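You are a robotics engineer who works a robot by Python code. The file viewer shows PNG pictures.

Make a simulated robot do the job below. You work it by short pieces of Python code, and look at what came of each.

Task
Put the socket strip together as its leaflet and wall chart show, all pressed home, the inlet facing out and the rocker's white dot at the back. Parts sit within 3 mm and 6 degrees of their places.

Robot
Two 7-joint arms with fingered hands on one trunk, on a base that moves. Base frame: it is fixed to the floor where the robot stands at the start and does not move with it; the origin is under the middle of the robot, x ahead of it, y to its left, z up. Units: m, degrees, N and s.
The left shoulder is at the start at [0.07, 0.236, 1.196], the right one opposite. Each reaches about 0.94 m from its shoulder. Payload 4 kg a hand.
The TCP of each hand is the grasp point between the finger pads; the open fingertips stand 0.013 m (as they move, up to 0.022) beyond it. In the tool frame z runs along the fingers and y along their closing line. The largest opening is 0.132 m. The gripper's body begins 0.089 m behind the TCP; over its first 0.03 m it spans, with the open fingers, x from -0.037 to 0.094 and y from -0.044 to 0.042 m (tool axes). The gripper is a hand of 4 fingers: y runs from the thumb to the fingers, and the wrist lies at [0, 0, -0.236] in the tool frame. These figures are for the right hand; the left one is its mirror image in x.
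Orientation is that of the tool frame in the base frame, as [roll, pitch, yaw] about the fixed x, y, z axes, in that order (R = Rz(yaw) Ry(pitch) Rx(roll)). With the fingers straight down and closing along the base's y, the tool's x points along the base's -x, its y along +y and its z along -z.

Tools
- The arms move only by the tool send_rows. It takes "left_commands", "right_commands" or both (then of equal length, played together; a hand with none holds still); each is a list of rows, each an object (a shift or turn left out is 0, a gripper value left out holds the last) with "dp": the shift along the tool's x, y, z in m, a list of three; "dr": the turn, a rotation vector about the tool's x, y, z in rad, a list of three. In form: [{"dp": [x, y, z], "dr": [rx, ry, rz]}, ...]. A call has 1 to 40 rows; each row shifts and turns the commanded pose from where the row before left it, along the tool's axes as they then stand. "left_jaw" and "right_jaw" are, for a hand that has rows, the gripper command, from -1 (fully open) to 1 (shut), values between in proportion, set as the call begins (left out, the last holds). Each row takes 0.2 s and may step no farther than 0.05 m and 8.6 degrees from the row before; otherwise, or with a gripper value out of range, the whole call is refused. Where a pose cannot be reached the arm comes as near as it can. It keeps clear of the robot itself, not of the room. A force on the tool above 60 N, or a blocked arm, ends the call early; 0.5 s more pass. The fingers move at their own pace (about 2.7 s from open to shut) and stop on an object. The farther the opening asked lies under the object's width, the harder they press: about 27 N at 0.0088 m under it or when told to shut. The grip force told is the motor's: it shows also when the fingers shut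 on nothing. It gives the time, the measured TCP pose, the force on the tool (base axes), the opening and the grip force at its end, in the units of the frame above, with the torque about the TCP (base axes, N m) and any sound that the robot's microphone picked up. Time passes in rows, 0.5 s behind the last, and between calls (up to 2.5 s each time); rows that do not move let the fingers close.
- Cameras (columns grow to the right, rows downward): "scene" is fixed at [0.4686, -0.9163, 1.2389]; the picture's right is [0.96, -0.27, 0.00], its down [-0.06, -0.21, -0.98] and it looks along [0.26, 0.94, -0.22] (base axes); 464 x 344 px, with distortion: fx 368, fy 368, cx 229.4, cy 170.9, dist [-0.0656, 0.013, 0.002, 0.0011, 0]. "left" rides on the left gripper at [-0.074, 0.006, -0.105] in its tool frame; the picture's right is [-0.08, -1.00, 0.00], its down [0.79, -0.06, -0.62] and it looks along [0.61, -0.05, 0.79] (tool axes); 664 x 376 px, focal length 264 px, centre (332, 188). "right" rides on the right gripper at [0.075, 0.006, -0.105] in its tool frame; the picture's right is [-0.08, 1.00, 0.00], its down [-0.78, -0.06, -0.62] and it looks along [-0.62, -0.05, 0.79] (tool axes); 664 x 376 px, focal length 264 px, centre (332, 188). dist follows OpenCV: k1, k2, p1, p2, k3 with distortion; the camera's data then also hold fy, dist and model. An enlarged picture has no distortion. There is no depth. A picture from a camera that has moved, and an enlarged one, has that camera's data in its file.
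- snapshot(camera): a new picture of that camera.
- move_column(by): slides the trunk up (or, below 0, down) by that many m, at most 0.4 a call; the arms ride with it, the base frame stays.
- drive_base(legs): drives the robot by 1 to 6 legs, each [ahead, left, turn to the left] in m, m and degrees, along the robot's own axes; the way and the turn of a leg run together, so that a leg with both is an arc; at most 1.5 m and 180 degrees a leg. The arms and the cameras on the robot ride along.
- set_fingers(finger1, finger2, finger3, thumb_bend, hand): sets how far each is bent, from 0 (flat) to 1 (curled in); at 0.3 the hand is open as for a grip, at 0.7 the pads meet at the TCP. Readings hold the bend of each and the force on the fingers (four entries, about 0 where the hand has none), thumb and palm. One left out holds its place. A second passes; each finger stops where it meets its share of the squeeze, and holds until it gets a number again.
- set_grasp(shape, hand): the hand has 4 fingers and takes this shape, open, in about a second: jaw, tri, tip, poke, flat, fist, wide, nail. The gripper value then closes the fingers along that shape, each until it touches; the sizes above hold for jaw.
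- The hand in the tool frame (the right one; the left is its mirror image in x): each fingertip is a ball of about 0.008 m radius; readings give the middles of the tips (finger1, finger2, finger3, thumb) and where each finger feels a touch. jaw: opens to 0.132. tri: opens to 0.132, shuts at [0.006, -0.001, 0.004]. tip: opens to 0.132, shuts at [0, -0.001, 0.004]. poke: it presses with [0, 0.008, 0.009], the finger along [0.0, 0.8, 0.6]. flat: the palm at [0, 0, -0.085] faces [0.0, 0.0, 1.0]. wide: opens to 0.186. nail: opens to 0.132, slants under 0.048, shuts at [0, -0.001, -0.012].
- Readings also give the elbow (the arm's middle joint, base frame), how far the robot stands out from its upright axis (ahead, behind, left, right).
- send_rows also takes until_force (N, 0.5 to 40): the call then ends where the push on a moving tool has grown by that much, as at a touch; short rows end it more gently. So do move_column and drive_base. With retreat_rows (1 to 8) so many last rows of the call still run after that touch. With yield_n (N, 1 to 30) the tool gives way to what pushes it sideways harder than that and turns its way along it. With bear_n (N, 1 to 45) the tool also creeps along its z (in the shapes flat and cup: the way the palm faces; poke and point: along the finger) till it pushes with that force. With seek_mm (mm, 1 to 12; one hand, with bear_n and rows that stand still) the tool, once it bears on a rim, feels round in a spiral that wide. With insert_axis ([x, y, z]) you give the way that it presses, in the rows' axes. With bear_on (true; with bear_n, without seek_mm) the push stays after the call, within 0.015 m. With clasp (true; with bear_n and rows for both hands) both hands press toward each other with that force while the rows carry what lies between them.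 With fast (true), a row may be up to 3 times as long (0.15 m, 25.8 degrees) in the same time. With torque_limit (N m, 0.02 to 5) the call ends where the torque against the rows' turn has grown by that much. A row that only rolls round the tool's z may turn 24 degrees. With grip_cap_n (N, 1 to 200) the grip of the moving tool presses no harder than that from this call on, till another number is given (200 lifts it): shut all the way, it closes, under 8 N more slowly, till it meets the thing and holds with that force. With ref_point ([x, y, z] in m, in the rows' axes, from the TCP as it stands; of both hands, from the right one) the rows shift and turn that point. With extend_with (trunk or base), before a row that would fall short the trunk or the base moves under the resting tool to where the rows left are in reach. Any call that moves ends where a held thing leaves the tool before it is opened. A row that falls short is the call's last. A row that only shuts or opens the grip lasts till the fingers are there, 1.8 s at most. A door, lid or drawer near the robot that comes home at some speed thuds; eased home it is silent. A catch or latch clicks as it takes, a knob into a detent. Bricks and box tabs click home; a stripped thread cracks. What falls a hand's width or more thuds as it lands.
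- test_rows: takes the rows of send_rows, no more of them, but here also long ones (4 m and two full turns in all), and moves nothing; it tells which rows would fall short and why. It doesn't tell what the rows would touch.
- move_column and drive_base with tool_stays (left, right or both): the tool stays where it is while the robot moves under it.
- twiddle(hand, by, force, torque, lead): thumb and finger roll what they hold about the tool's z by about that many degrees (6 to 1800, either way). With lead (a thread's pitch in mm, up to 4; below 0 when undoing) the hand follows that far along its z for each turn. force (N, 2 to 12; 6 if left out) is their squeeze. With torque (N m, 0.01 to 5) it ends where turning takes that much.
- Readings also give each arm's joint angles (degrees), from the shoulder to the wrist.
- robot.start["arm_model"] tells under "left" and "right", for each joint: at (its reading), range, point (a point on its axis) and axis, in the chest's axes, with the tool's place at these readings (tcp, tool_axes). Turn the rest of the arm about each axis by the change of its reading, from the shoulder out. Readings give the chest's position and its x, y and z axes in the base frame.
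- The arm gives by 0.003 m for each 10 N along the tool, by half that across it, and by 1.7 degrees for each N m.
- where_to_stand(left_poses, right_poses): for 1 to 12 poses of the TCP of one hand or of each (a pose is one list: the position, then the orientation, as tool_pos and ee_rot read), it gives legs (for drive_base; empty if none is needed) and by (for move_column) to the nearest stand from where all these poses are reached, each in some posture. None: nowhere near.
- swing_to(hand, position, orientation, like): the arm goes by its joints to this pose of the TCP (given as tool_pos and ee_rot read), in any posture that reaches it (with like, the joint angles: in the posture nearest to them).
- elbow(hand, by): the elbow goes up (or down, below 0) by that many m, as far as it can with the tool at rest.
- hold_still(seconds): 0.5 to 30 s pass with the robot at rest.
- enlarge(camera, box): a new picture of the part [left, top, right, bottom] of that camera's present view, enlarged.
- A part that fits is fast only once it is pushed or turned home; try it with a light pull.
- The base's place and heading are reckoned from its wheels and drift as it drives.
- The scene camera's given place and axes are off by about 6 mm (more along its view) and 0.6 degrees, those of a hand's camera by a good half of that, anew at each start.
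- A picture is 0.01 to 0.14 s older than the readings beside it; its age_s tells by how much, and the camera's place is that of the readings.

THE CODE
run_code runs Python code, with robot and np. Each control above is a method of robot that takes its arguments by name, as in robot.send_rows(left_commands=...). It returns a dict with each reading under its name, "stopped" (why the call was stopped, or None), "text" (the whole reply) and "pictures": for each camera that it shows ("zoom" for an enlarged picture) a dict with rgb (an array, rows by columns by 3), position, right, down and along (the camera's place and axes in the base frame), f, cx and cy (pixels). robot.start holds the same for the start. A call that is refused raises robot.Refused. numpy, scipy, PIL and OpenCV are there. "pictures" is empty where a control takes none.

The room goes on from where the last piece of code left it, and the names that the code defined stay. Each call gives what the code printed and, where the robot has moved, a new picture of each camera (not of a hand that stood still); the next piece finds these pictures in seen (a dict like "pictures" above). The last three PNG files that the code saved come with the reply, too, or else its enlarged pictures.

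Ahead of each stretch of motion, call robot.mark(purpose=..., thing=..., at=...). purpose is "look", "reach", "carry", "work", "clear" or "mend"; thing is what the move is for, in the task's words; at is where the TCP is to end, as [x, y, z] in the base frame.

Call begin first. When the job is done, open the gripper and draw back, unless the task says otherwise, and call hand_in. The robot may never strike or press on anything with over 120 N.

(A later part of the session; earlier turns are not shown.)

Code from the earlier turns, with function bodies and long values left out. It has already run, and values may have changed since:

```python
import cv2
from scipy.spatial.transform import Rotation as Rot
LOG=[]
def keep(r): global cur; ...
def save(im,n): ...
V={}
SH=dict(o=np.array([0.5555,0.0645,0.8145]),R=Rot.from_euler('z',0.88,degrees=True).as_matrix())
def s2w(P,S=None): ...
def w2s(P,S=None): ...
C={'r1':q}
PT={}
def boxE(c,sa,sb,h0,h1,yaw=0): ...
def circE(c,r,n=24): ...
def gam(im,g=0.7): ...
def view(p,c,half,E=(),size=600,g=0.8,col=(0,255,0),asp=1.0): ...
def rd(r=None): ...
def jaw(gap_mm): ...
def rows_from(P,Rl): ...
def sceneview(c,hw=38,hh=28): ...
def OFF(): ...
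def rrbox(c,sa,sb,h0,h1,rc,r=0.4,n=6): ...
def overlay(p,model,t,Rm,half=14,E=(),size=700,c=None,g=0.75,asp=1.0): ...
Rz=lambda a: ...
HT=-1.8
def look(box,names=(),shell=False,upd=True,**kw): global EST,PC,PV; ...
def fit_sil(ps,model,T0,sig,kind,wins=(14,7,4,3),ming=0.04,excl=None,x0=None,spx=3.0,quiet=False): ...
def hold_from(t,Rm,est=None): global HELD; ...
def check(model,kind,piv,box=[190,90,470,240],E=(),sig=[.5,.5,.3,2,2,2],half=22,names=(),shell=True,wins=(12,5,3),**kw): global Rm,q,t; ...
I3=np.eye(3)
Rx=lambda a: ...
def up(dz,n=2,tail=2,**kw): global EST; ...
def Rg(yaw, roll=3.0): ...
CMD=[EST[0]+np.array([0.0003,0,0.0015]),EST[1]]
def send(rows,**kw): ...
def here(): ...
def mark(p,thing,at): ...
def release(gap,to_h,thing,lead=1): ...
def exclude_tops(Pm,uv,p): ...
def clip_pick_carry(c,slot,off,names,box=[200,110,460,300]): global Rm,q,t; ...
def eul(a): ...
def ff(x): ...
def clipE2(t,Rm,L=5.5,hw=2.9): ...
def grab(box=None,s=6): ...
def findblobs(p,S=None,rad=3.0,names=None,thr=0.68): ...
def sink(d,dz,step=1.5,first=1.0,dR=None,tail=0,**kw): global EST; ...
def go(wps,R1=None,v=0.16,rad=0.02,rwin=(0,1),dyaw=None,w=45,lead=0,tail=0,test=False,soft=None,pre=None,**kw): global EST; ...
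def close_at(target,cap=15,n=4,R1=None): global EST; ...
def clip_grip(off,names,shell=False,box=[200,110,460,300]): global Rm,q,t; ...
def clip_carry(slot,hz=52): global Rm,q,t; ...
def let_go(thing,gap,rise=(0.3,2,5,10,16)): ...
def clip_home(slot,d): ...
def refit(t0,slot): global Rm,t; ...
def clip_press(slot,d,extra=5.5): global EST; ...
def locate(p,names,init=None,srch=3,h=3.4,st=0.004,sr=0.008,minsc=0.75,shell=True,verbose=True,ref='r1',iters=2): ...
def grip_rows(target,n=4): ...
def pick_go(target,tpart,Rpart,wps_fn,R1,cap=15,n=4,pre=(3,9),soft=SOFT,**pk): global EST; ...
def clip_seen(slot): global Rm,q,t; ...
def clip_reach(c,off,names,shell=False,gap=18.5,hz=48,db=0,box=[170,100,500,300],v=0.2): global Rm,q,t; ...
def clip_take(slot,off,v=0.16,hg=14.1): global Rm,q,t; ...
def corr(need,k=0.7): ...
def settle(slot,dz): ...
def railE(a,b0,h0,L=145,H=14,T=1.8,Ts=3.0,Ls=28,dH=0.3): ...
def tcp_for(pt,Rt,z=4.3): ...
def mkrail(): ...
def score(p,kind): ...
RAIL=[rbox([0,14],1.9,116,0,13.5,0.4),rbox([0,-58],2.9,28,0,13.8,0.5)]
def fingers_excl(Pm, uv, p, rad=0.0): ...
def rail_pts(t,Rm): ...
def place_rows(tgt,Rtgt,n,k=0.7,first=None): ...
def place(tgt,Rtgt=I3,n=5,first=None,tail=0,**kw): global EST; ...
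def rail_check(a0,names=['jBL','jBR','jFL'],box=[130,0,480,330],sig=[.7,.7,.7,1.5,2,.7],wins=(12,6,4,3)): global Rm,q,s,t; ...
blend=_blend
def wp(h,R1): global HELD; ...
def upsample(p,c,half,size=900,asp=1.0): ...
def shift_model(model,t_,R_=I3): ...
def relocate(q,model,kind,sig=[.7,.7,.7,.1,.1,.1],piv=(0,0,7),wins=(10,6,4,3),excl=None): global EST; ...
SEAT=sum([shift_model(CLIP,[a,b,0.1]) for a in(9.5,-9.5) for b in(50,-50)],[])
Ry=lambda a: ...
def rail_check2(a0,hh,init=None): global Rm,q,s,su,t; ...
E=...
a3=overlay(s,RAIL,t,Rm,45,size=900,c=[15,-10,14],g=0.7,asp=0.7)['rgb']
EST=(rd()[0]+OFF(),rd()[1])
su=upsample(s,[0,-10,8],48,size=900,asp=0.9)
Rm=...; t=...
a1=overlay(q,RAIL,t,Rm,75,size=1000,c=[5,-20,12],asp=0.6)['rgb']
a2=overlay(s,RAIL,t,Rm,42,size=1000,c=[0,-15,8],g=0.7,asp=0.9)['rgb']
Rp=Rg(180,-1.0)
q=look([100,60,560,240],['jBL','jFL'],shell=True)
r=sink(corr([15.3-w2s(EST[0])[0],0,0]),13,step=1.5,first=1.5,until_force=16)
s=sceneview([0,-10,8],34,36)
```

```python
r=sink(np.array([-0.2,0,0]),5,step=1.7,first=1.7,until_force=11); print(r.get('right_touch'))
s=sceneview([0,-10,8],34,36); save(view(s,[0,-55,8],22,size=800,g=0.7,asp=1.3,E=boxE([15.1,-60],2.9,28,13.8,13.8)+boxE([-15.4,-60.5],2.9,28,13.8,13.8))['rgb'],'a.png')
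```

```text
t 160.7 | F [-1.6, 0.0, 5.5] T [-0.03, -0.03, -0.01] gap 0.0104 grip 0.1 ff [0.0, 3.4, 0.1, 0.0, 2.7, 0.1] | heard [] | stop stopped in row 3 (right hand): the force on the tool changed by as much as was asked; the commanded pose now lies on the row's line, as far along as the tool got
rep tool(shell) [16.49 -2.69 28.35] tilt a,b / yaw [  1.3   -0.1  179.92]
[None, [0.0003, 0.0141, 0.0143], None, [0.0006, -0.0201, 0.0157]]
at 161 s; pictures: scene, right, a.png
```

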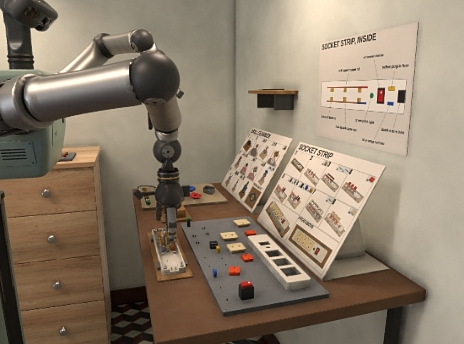

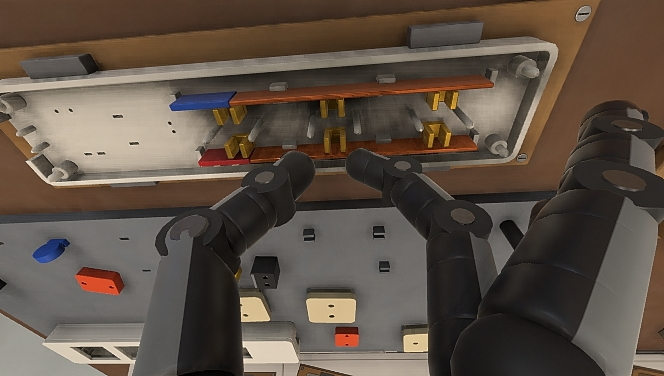

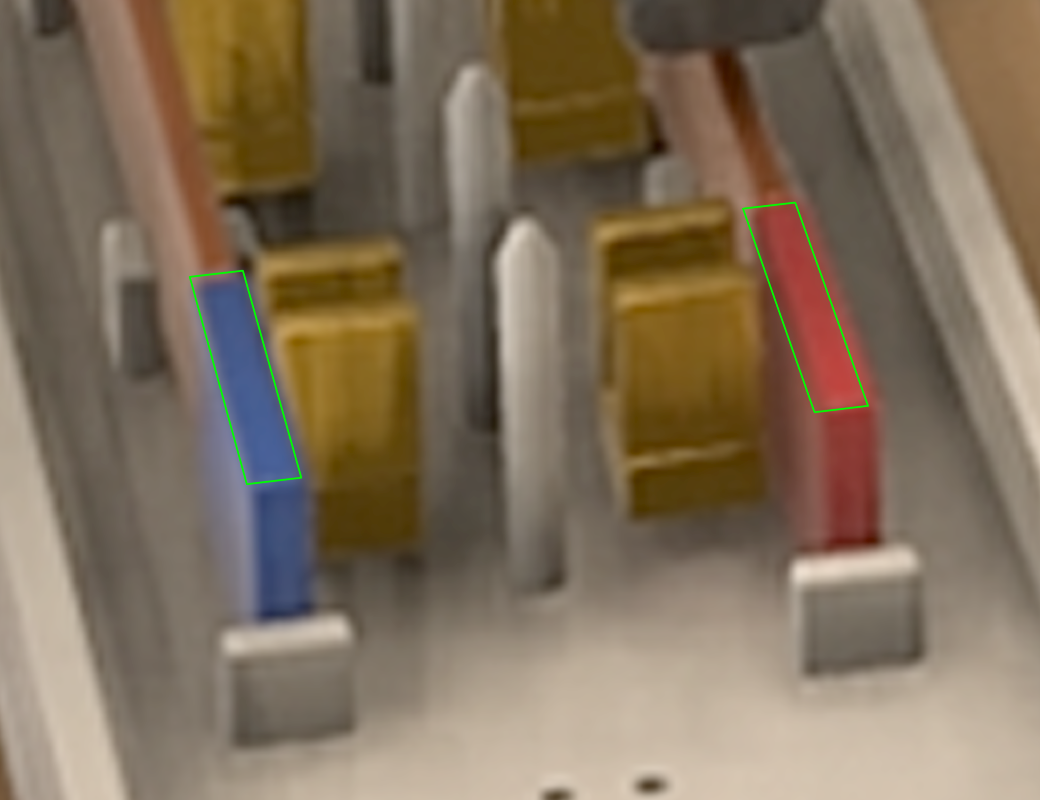

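```python
mark('work','blue-tipped copper rail',[-15.2,-1.8,27]); CMD[1]=Rg(180,-1.2); h=here()
r=go([(h[0],h[1],44),(-15.2,-1.8,44),(-15.2,-1.8,32.5)],Rg(180,-0.5),rad=0.012)
r=sink(np.zeros(3),12,step=1.7,first=1.7); print(r.get('right_touch'))
q=look([60,40,560,240],['jBL','jFL'],shell=True,upd=False)
save(overlay(q,RAIL,np.array([-15.2,-2.7,0]),I3,26,size=600,asp=3.2)['rgb'],'a.png')
```

```text
t 162.1 | F [0.3, -0.3, 0.4] T [-0.02, -0.02, -0.05] gap 0.0123 grip 0.0 ff [0.0, 0.0, 0.0, 0.0, 0.0, 0.1] | heard [] | stop None
rep tool(shell) [-16.6   -1.88  31.65] tilt a,b / yaw [  0.3   -0.2  179.92]
t 164.1 | F [-2.8, -2.0, 23.1] T [-0.27, 0.01, -0.07] gap 0.018 grip 1.9 ff [0.0, 6.1, 0.0, 0.0, 17.2, 0.1] | heard [] | stop None
rep tool(shell) [-15.3   -1.9   26.15] tilt a,b / yaw [  0.7    0.   179.92]
[None, [0.0006, 0.0105, 0.0134], None, [-0.0015, -0.0172, 0.0124]]
loc ['pB', 'pF', 'rB', 'rF', 'f1', 'f2', 'v1', 'v2', 'jBL', 'jFL'] dx [-0.14 -0.44 -0.07] [-0.01  0.07 -0.11] res px [0.  0.  0.3 0.2 0.3 0.2 0.1 0.2 1.8 0.3]
r51 tool(shell) [-15.82  -2.16  25.84] tilt a,b / yaw [  0.75  -0.06 179.9 ]
   off [-4.19 -0.61  1.42]
at 164 s; pictures: scene, right, a.png
```

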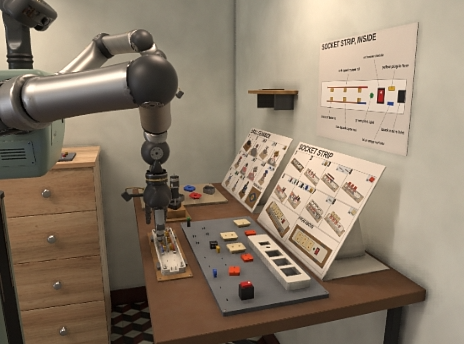

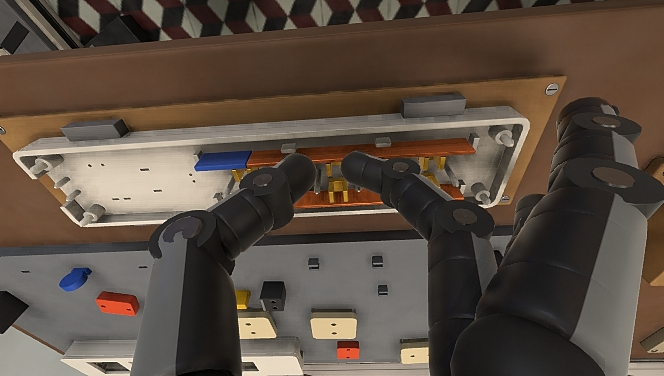

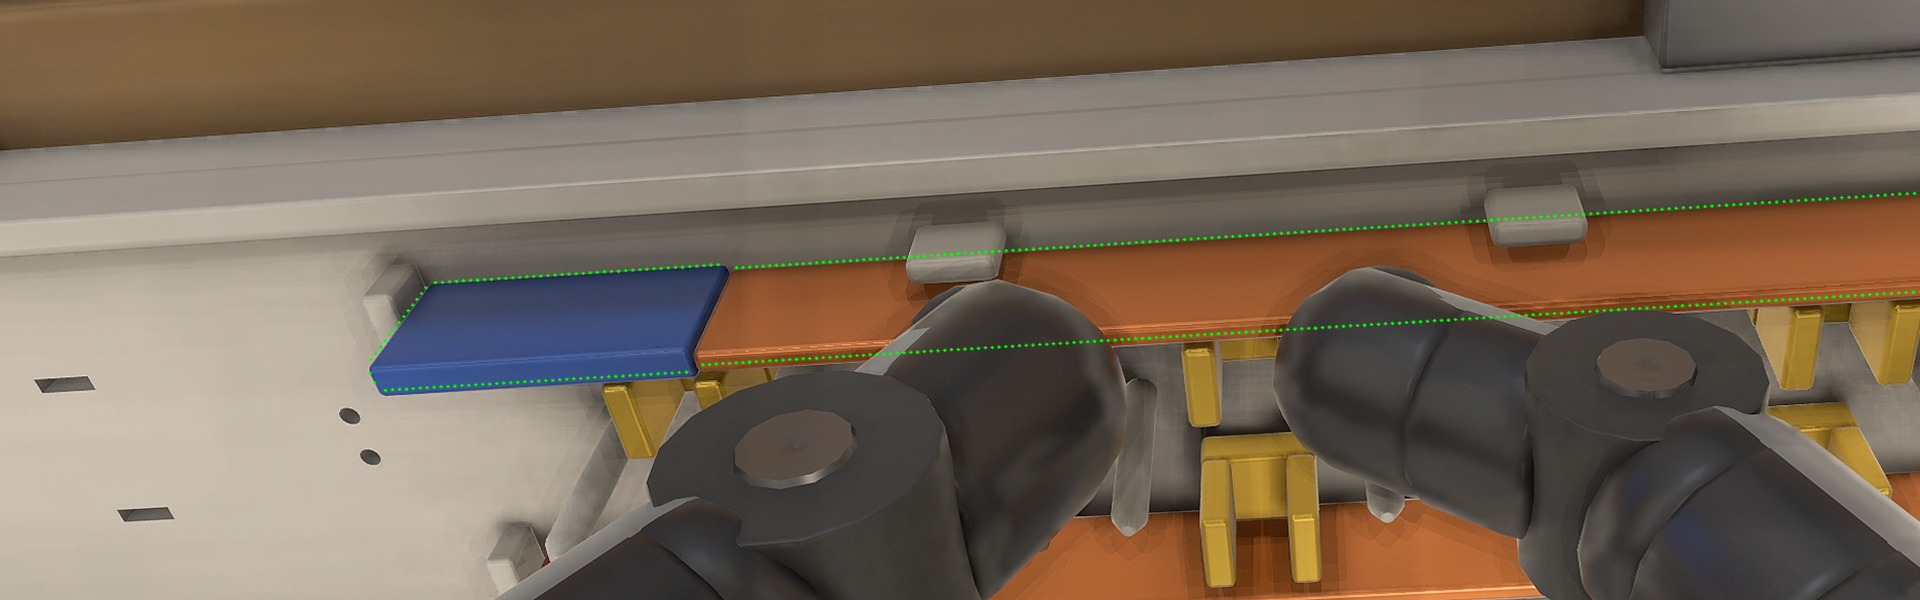

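```python
def holes_pose(ka,kb):
    A,B=w2s(PT[ka]),w2s(PT[kb]); d=B-A; y=np.degrees(np.arctan2(d[1],d[0]))-90; y=(y+90)%180-90
    return np.array([*(A+B)[:2]/2,HT]),y
SP={k:holes_pose(k+'a',k+'b') for k in('S1','S2','S3')}; print(SP)
SHUT=[rrbox([0,0],25,29,0,8,3.2,0.6)]
ims=[]
for k,vv in(('S2','r23'),('S2','r11'),('S1','r20')):
    c,y=SP[k]; t_,R_=fit_sil([C[vv]],SHUT,(c,Rz(y),np.array([0,0,4.])),[1,1,.1,.01,.01,2],'red',wins=(14,8,4,3))
    E=[(R_@a+t_,R_@b+t_) for a,b in circE([0,11,8],1.9)+circE([0,-11,8],1.9)]
    ims.append(overlay(C[vv],SHUT,t_,R_,20,size=640,E=E)['rgb'])
save(np.hstack(ims),'a.png')
```

```text
{'S1': (array([ 136.9936, -216.7854,   -1.8   ]), np.float64(-18.202741617027925)), 'S2': (array([ 188.8385, -159.586 ,   -1.8   ]), np.float64(1.71522838384044)), 'S3': (array([253.0344,  -4.7085,  -1.8   ]), np.float64(86.89341978328304))}
 fit n 157 med res 0.15 x [ 0.06  0.58  0.    0.   -0.    0.44  1.01] -> t [ 188.9 -159.    -1.8] rot [ 0.   -0.    2.15]
 fit n 138 med res 0.17 x [-0.02  0.49  0.    0.   -0.    0.48  1.04] -> t [ 188.82 -159.09   -1.8 ] rot [ 0.  -0.   2.2]
 fit n 157 med res 0.27 x [ 0.31  0.41  0.   -0.   -0.   -0.22  0.85] -> t [ 137.3  -216.38   -1.8 ] rot [ -0.    -0.   -18.42]
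at 164 s; pictures: a.png
```

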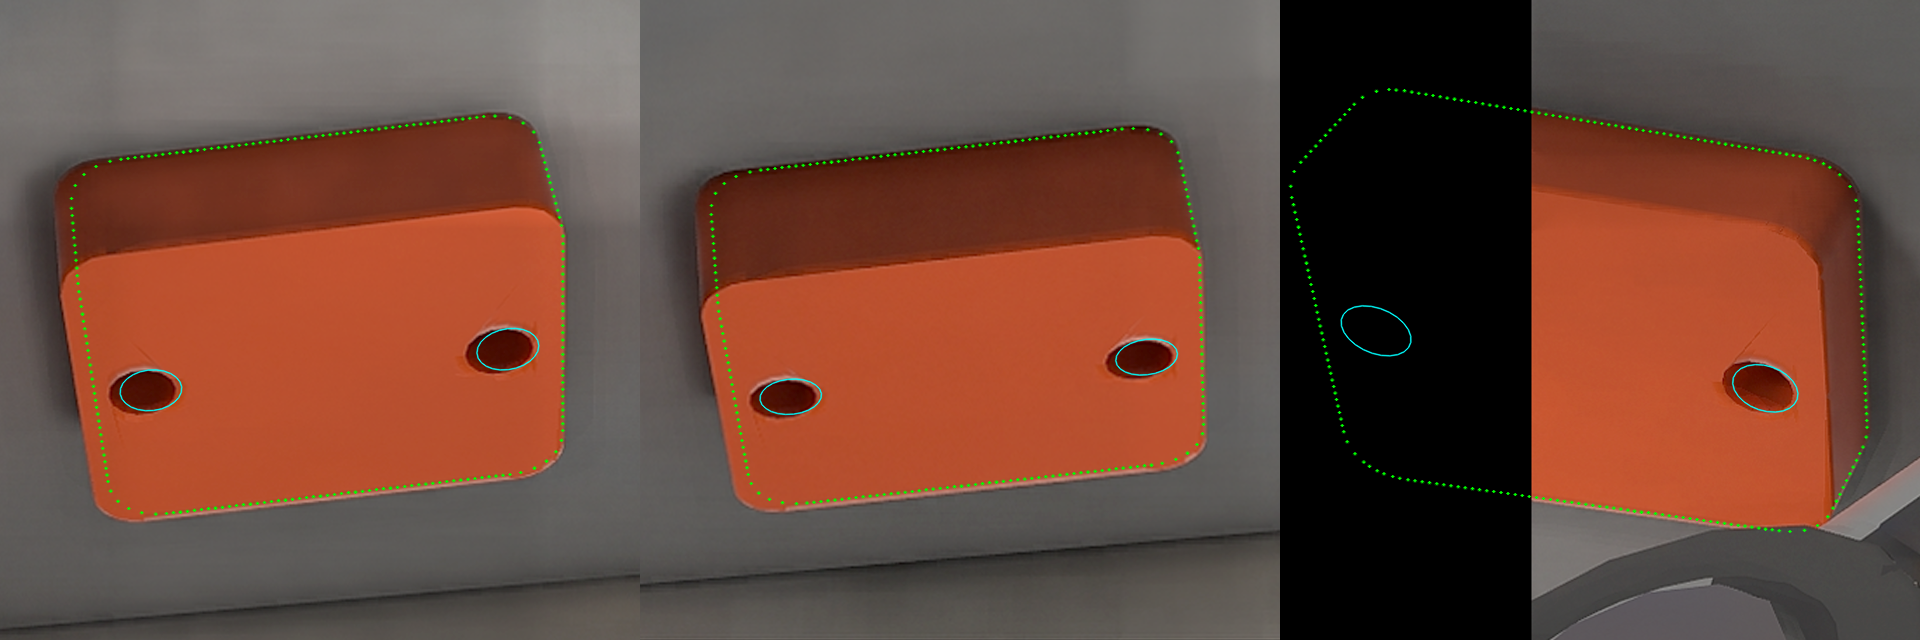

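```python
for k in ['r1','l1','s0']:
    im=V[k]['rgb']; print(k,im.shape)
def shrink(im,w=1800):
    s=min(1,w/im.shape[1]); return cv2.resize(im,None,fx=s,fy=s,interpolation=cv2.INTER_AREA)
save(shrink(gam(V['r1']['rgb'],0.8)),'a.png'); save(shrink(gam(V['l1']['rgb'],0.8)),'b.png')
p=robot.snapshot(camera='right')['pictures']['right']; save(cv2.resize(np.asarray(p['rgb']),None,fx=2,fy=2,interpolation=cv2.INTER_CUBIC),'c.png')
import os; print(sorted(os.listdir('.')))
```

```text
r1 (2256, 2700, 3)
l1 (840, 1164, 3)
s0 (780, 1290, 3)
['.link', '.mark', '.new', '.shown', 'a.png', 'b.png', 'c.png', 'now.json', 'pics', 'printed.txt']
at 164 s; pictures: a.png, b.png, c.png
```

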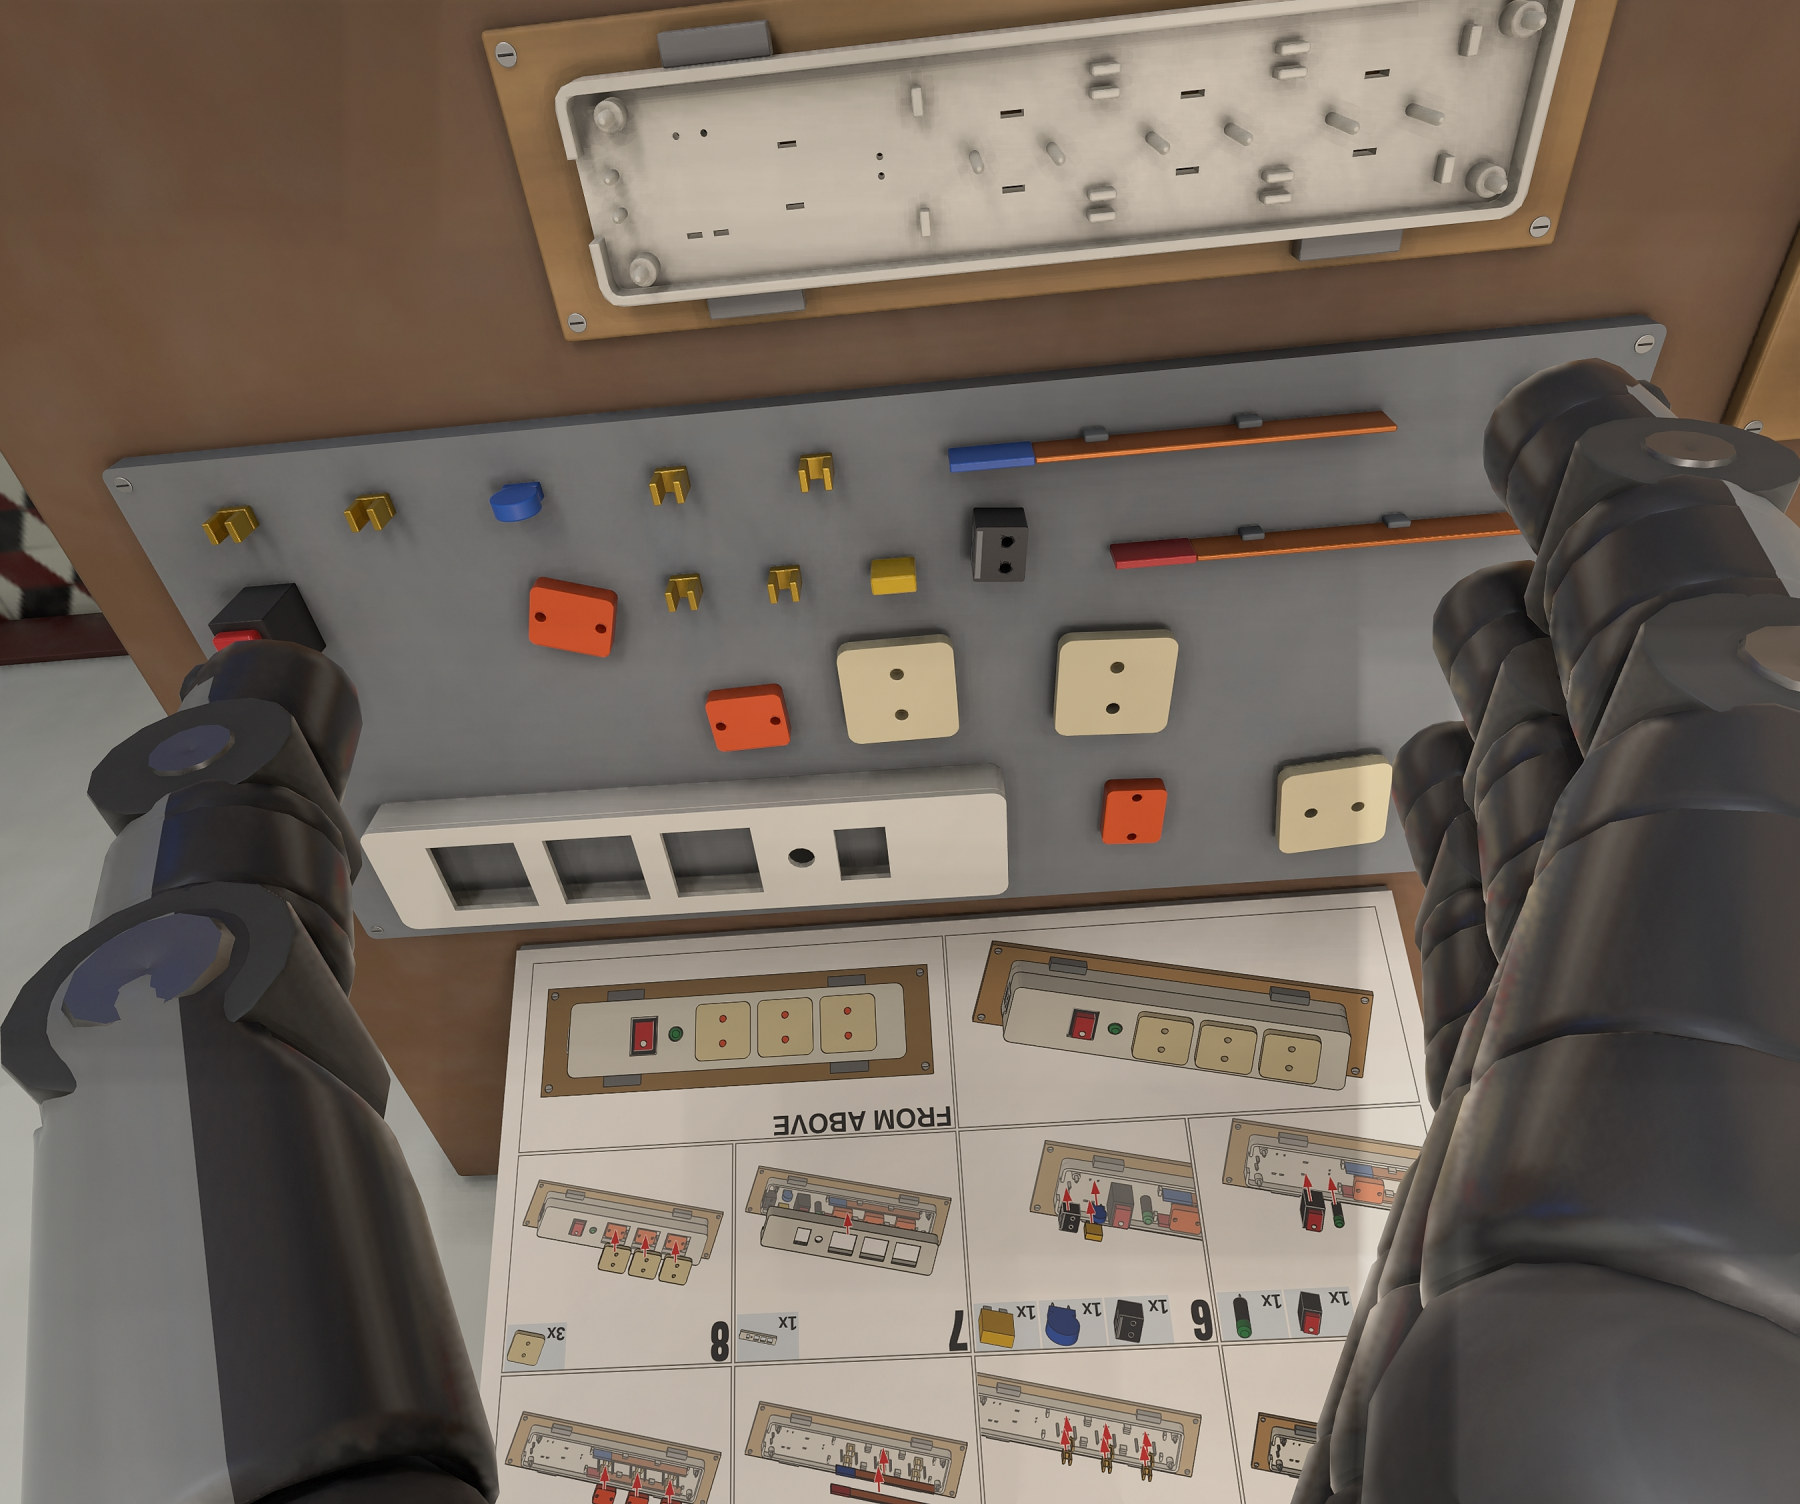

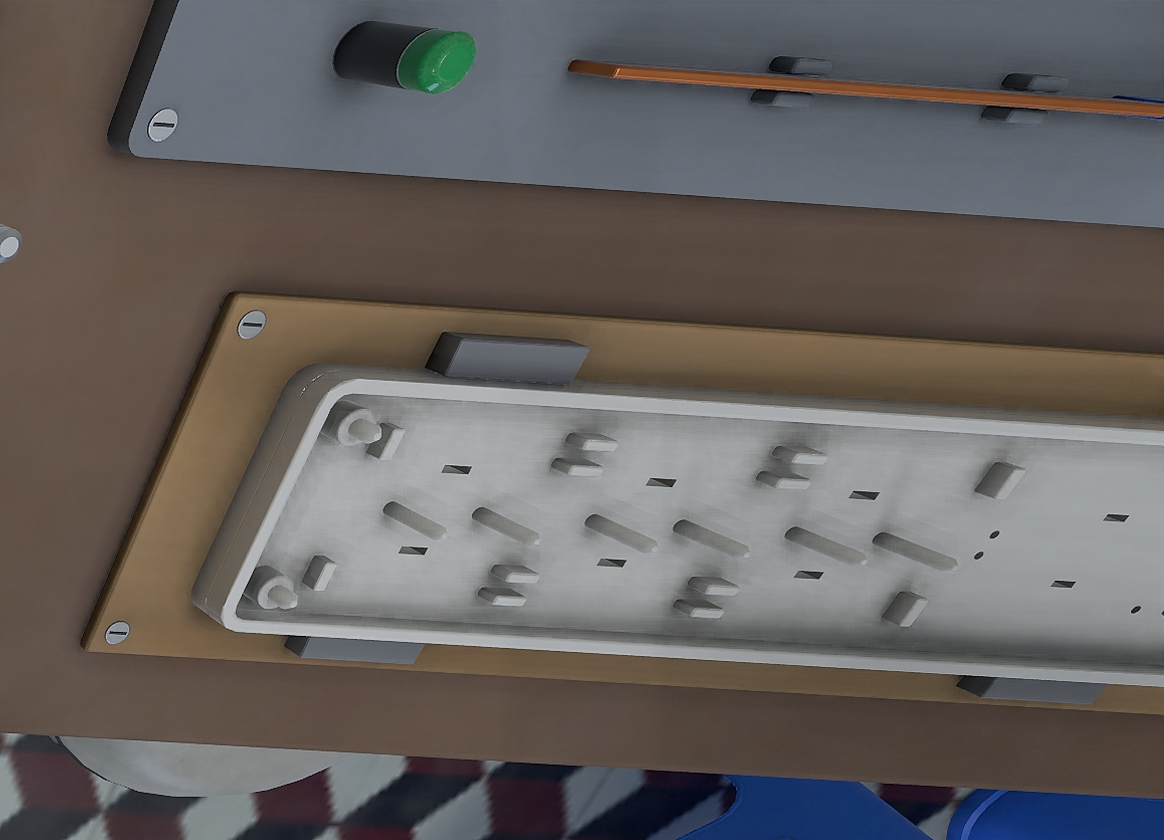

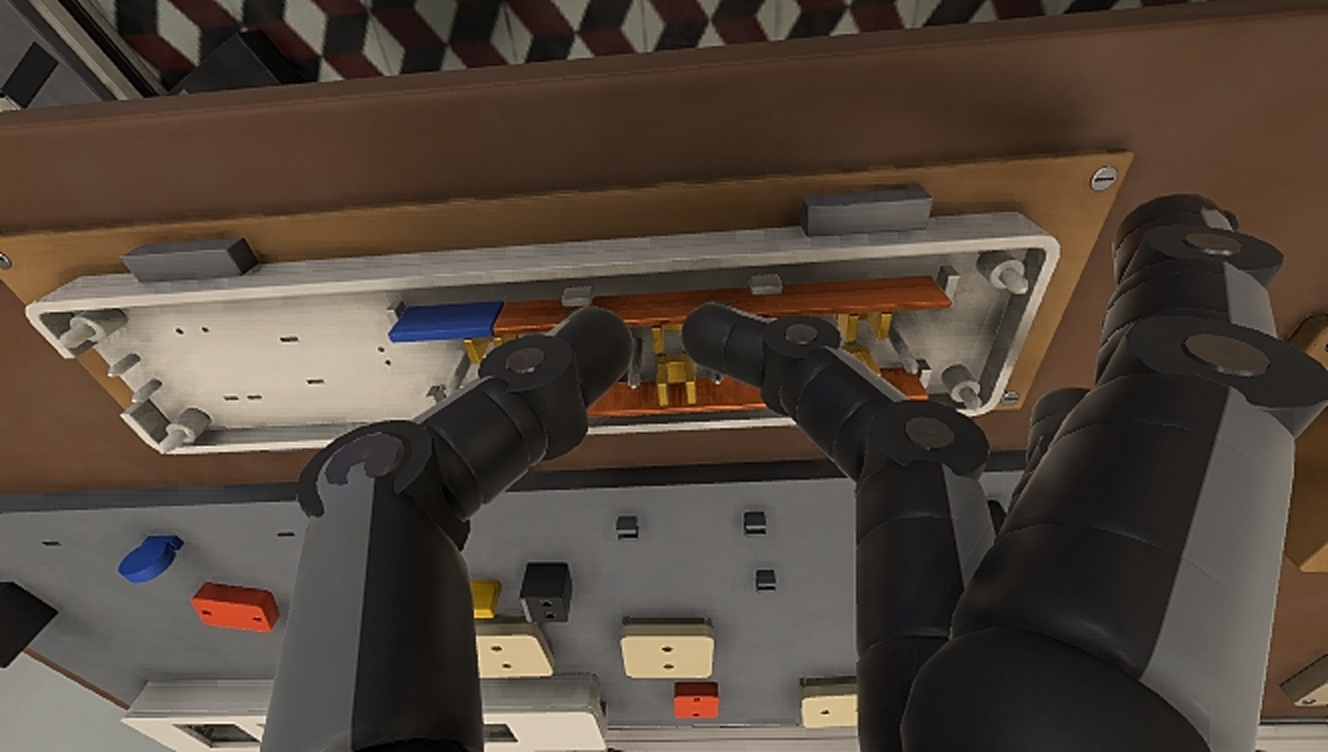

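```python
SHUT=[rrbox([0,0],25.4,30,0,8,3.2,0.6)]
SHE=circE([0,11,8],1.9)+circE([0,-11,8],1.9)
print([ (l['time_s'],l['right_bend']) for l in LOG[-14:]])
h=here(); mark('clear','blue rail',h+[0,0,26])
P=[CMD[0]]+[CMD[0]+np.array([0,0,z/1000]) for z in (5,11,19,26)]
r=send(rows_from(P,[CMD[1]]*5))
c,y=SP['S2']; R1=Rg(180+y,1.3)
tg=tcp_for([c[0],c[1],8.4],R1,4.5); print(tg)
mark('reach','red shutter',tg)
r=go([[60,-50,58],[c[0]-10,c[1]+8,48],tg+[0,0,13]],R1,v=0.2,rad=0.04,right_jaw=jaw(38),rwin=(0,0.8),soft=(2,0.5))
print(r['right_fingertips'])
q=look([170,70,500,270],['S2a','S2b','S1a','S1b','F1a','F1b','F2a','F2b','Ia','Ib'],shell=['t0','t1','t2','t3'])
t,Rm=fit_sil(q,SHUT,(c,Rz(y),np.array([0,0,4.])),[1,1,.1,.1,.1,2],'red',wins=(10,5,3),excl=fingers_excl)
w=overlay(q,SHUT,t,Rm,30,E=[(a@Rm.T+t,b@Rm.T+t) for a,b in SHE],size=700,asp=2); save(w['rgb'],'a.png')
```

```text
[(136.8, [0.03, 0.68, 0.02, 0.68]), (139.8, [0.03, 0.66, 0.02, 0.66]), (144.3, [0.15, 0.71, 0.26, 0.7]), (146.6, [0.15, 0.71, 0.26, 0.7]), (147.7, [0.15, 0.71, 0.26, 0.7]), (148.3, [0.15, 0.71, 0.26, 0.7]), (149.4, [0.13, 0.7, 0.17, 0.7]), (150.1, [0.07, 0.7, 0.1, 0.69]), (152.1, [0.01, 0.68, 0.02, 0.68]), (157.4, [0.01, 0.66, 0.02, 0.66]), (159.4, [0.01, 0.67, 0.02, 0.65]), (160.7, [0.01, 0.66, 0.02, 0.66]), (162.1, [0.01, 0.65, 0.02, 0.66]), (164.1, [0.08, 0.68, 0.08, 0.64])]
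t 165.3 | F [-0.9, -0.3, -0.3] T [-0.02, -0.01, 0.03] gap 0.014 grip 0.1 ff [0.1, 0.0, 0.0, 0.0, 0.0, 0.0] | heard [] | stop stopped in row 4 (right hand): the held thing left the tool; the commanded pose is now the measured one
[ 188.8415 -159.6881   12.8988]
t 168.7 | F [-0.2, 1.2, -0.7] T [0.01, 0.01, 0.0] gap 0.0377 grip 0.1 ff [0.0, 0.0, 0.1, 0.0, 0.0, 0.0] | heard [] | stop None
rep tool(shell) [ 187.71 -159.24   26.05] tilt a,b / yaw [  -1.1     0.2  -178.38]
[[0.0225, 0.1028, -0.0106], [-0.0002, 0.0261, 0.0049], [-0.0231, 0.1025, -0.0128], [-0.0003, -0.0292, 0.0039]]
loc ['S2a', 'S2b', 'F1a', 'F1b'] dx [ 0.29  0.23 -0.31] [-0.01 -0.02  0.12] res px [0.1 0.1 0.2 0.4]
r52 tool(shell) [ 188.04 -158.79   26.11] tilt a,b / yaw [  -1.26    0.2  -178.36]
   off [-3.78 -0.03  2.03]
 fit n 273 med res 0.30 x [ 0.33  0.03  0.01 -0.    0.01  0.41  1.59] -> t [ 189.17 -159.55   -1.79] rot [-0.    0.01  2.12]
at 169 s; pictures: scene, right, a.png
```

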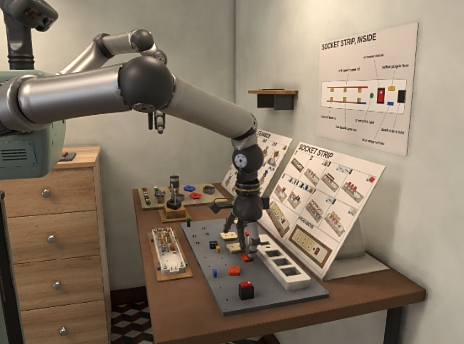

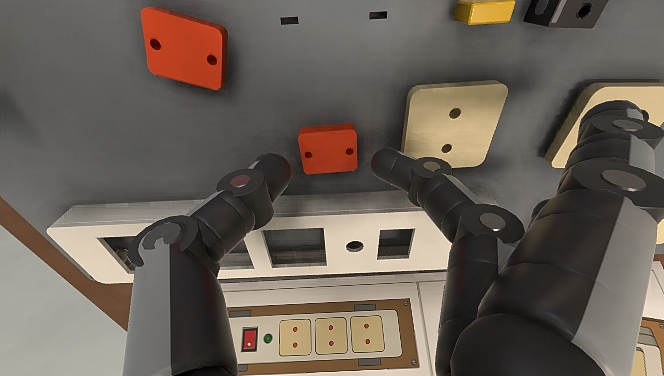

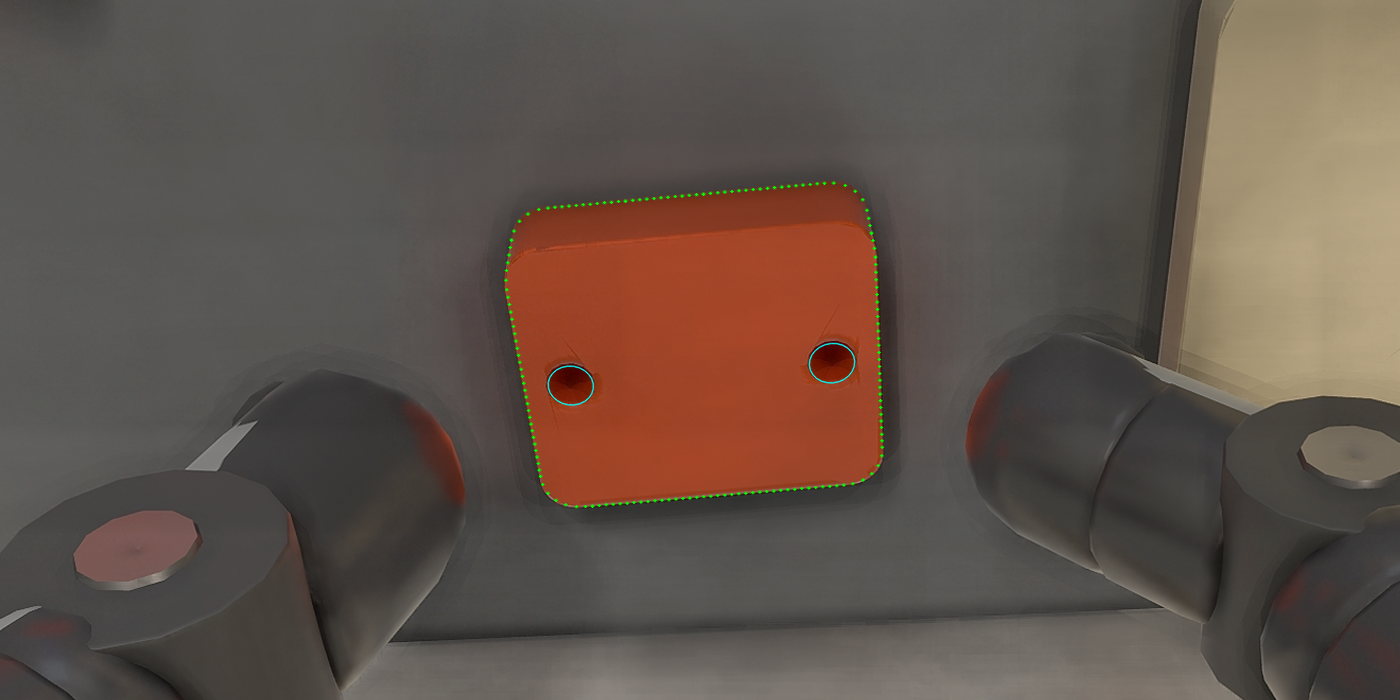

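```python
tS,RS=t.copy(),Rm.copy()
R1=Rg(182.0,-0.6)
tg=tcp_for([tS[0],tS[1]+0.9,9.0],R1,4.5); print(tg)
mark('reach','red shutter',tg)
need=tg-w2s(EST[0]); d=corr(need*[1,1,0]); print(need,d, here())
dR=SH['R'].T@R1@EST[1].T@SH['R']
h=here(); zs=[3,7,10,11.6,12.6,13.4]
R1c=R1@EST[1].T@CMD[1]
P=[CMD[0]]+[s2w(h+d*min(1,(i+1)/2)+[0,0,-z]) for i,z in enumerate(zs)]
Rl=[CMD[1],Rot.from_rotvec(0.5*Rot.from_matrix(R1c@CMD[1].T).as_rotvec()).as_matrix()@CMD[1]]+[R1c]*(len(zs)-1)
r=send(rows_from(P,Rl),right_jaw=jaw(34.4)); print(r['right_fingertips'],r.get('right_touch'))
q=look([170,70,500,270],['S2a','S2b','S1a','S1b','F1a','F1b','F2a','F2b','Ia','Ib'],shell=['t0','t1','t2','t3'])
t,Rm=fit_sil(q,SHUT,(tS,RS,np.array([0,0,4.])),[1,1,.1,.1,.1,2],'red',wins=(10,5,3),excl=fingers_excl)
w=overlay(q,SHUT,t,Rm,30,E=[(a@Rm.T+t,b@Rm.T+t) for a,b in SHE],size=700,asp=2); save(w['rgb'],'a.png')
for j in(1,3): print(w2s(EST[0]+EST[1]@np.array(cur['right_fingertips'][j])).round(2))
```

```text
[ 189.1708 -158.6061   13.4998]
[  1.1322   0.1827 -12.6135] [0.5701 0.8122 0.    ] [ 188.8415 -159.6881   25.8988]
t 170.1 | F [0.2, 0.4, 0.5] T [0.01, -0.03, 0.02] gap 0.0343 grip 0.0 ff [0.0, 0.2, 0.0, 0.0, 0.0, 0.0] | heard [] | stop None
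[[0.0231, 0.1013, -0.011], [-0.0001, 0.0258, 0.0054], [-0.0231, 0.1014, -0.0113], [-0.0002, -0.0269, 0.0041]] None
loc ['S2a', 'S2b', 'F1a', 'F1b'] dx [-0.65 -0.08 -0.65] [0.   0.18 0.07] res px [1.  0.3 0.2 1.4]
r53 tool(shell) [ 188.93 -157.43   12.96] tilt a,b / yaw [   0.7    -0.01 -177.88]
   off [-4.21 -1.29  2.12]
 fit n 253 med res 0.21 x [ 0.02 -0.07  0.01 -0.01  0.   -0.05  1.66] -> t [ 189.2  -159.62   -1.78] rot [-0.01  0.02  2.08]
[ 188.08 -131.71    7.24]
[ 190.13 -184.35    9.19]
at 170 s; pictures: scene, right, a.png
```

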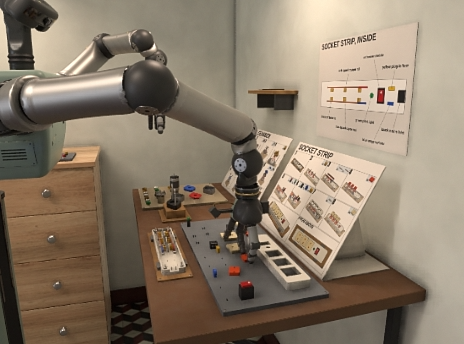

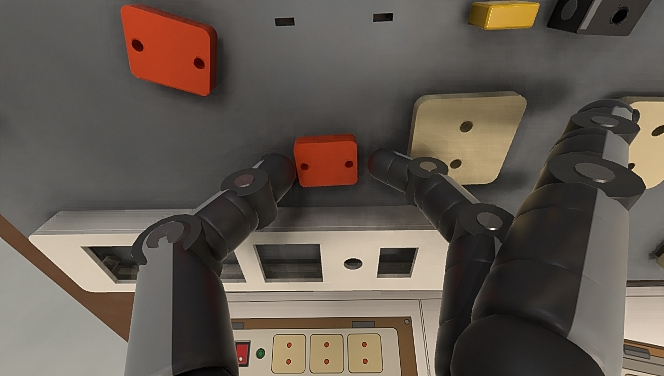

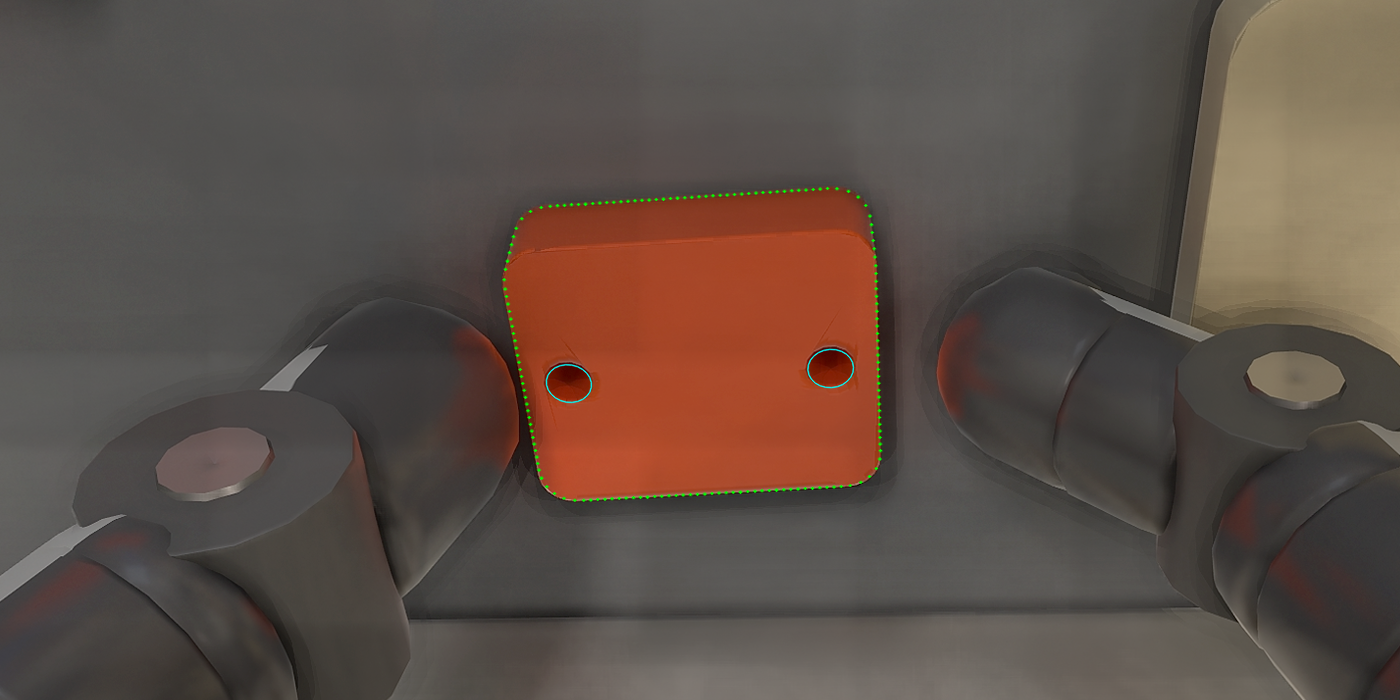

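```python
tS,RS=t.copy(),Rm.copy()
mark('carry','red shutter',[0,50,42])
d=SH['R']@np.array([0,-1.2,-0.8])/1000
hold_from(tS,RS,(EST[0]+SH['R']@np.array([0,-1.9,-0.5])/1000,EST[1]))
P=[CMD[0]]+[CMD[0]+d]*6+[CMD[0]+d+np.array([0,0,z/1000]) for z in (3,9,16,21)]
r=send(rows_from(P,[CMD[1]]*len(P)),right_jaw=1.0,grip_cap_n=5); print(r['right_fingertips'],r.get('right_touch'),r['right_bend'])
im0=np.asarray(r['pictures']['right']['rgb']).copy() if 'right' in r['pictures'] else None
check(SHUT,'red',[0,0,4],box=[170,70,500,270],sig=[1,1,1,3,5,3],half=30,names=['S1a','S1b','F1a','F1b','F2a','F2b','Ia','Ib'],shell=['t0','t1','t2','t3'],excl=fingers_excl)
w=overlay(q,SHUT,t,Rm,30,E=[(a@Rm.T+t,b@Rm.T+t) for a,b in SHE],size=700,asp=2); save(w['rgb'],'a.png')
hold_from(t,Rm)
```

```text
held in tool [-0.25 -0.13 14.24] [ 0.69  0.01 -0.04]
t 172.7 | F [-0.6, 0.0, 0.7] T [-0.04, 0.02, 0.02] gap 0.019 grip 4.9 ff [0.0, 2.6, 0.1, 0.0, 2.8, 0.0] | heard [] | stop None
[[0.0226, 0.0869, -0.0006], [-0.0004, 0.0158, 0.004], [-0.0233, 0.0867, 0.0004], [-0.0004, -0.0179, 0.0035]] [None, [0.0, 0.0094, 0.0058], None, [0.0, -0.0185, 0.0136]] [0.15, 0.66, 0.15, 0.64]
loc ['F1a', 'F1b'] dx [ 0.47 -0.47 -0.65] [-0.1   0.05 -0.16] res px [1.  4.8]
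r54 tool(shell) [ 188.66 -157.07   32.18] tilt a,b / yaw [   0.45   -0.1  -178.03]
   off [-4.67  0.04  1.81]
 fit n 116 med res 0.30 x [-0.25 -0.1  -0.21  3.86  1.96 -5.39 -0.25] -> t [ 188.53 -157.13   17.74] rot [ 4.07  2.13 -3.38]
held in tool [ 0.11  0.06 14.44] [ 4.53  2.07 -5.34]
at 173 s; pictures: scene, right, a.png
```

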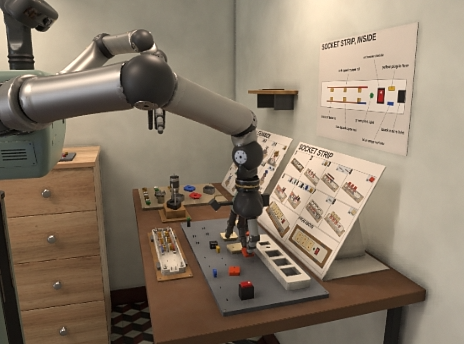

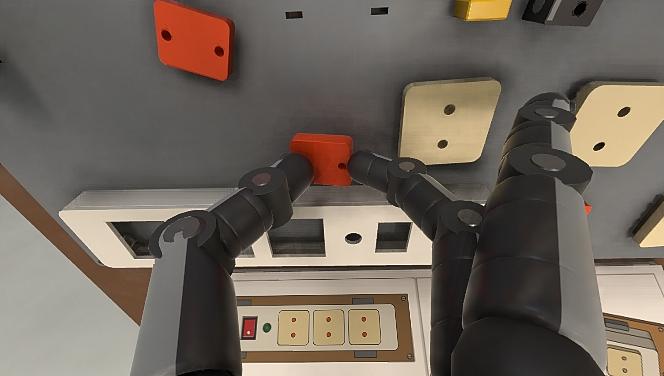

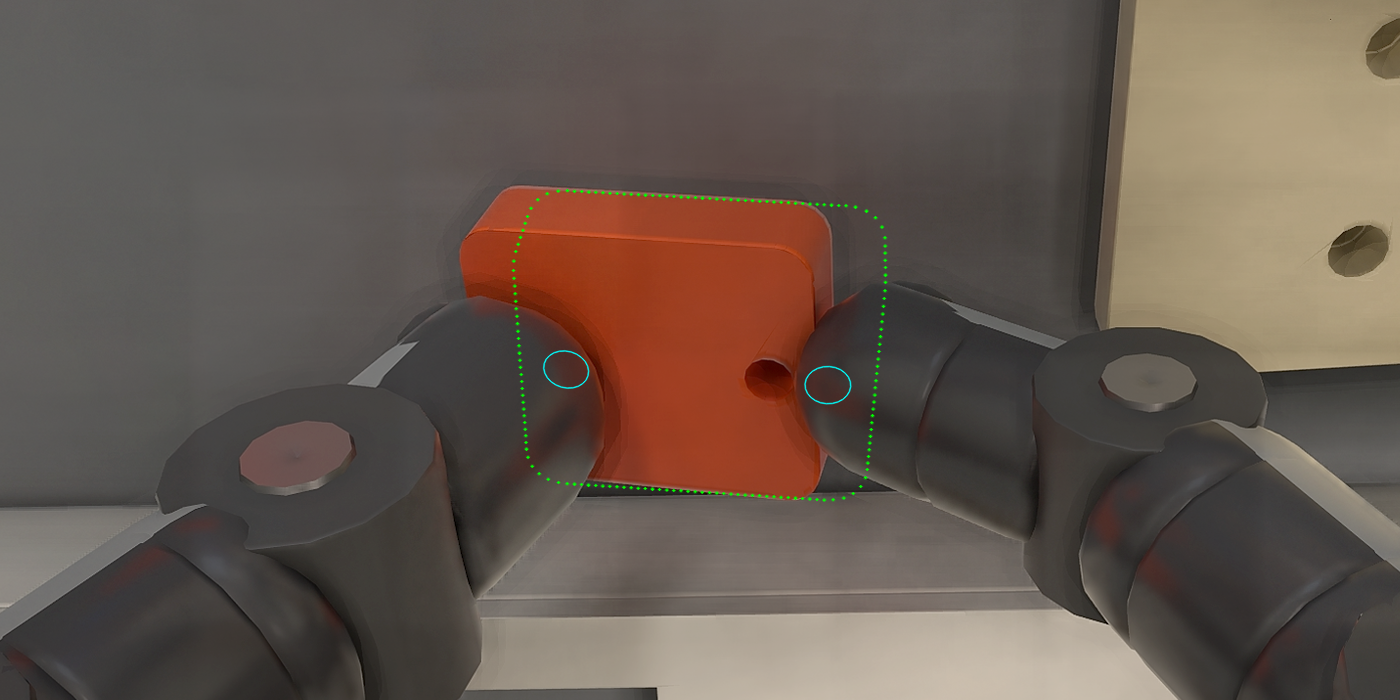

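```python
ps=sceneview([188,-160,15],22,16)
w=view(ps,[188,-160,15],40,size=700,asp=1.4); save(w['rgb'],'b.png')
q=look([170,70,500,270],['S1a','S1b','F1a','F2a','F2b','Ia','Ib'],shell=['t0','t1','t2','t3'],upd=False)
w=view(q,[188,-160,15],30,size=700,asp=2); save(w['rgb'],'a.png')
```

```text
loc ['F1a'] dx [ 0.58 -0.53 -0.38] [-0.03 -0.03  0.  ] res px [0.]
r55 tool(shell) [ 188.92 -156.81   32.01] tilt a,b / yaw [   0.49   -0.03 -177.85]
   off [-4.42  0.3   1.64]
at 173 s; pictures: b.png, a.png
```

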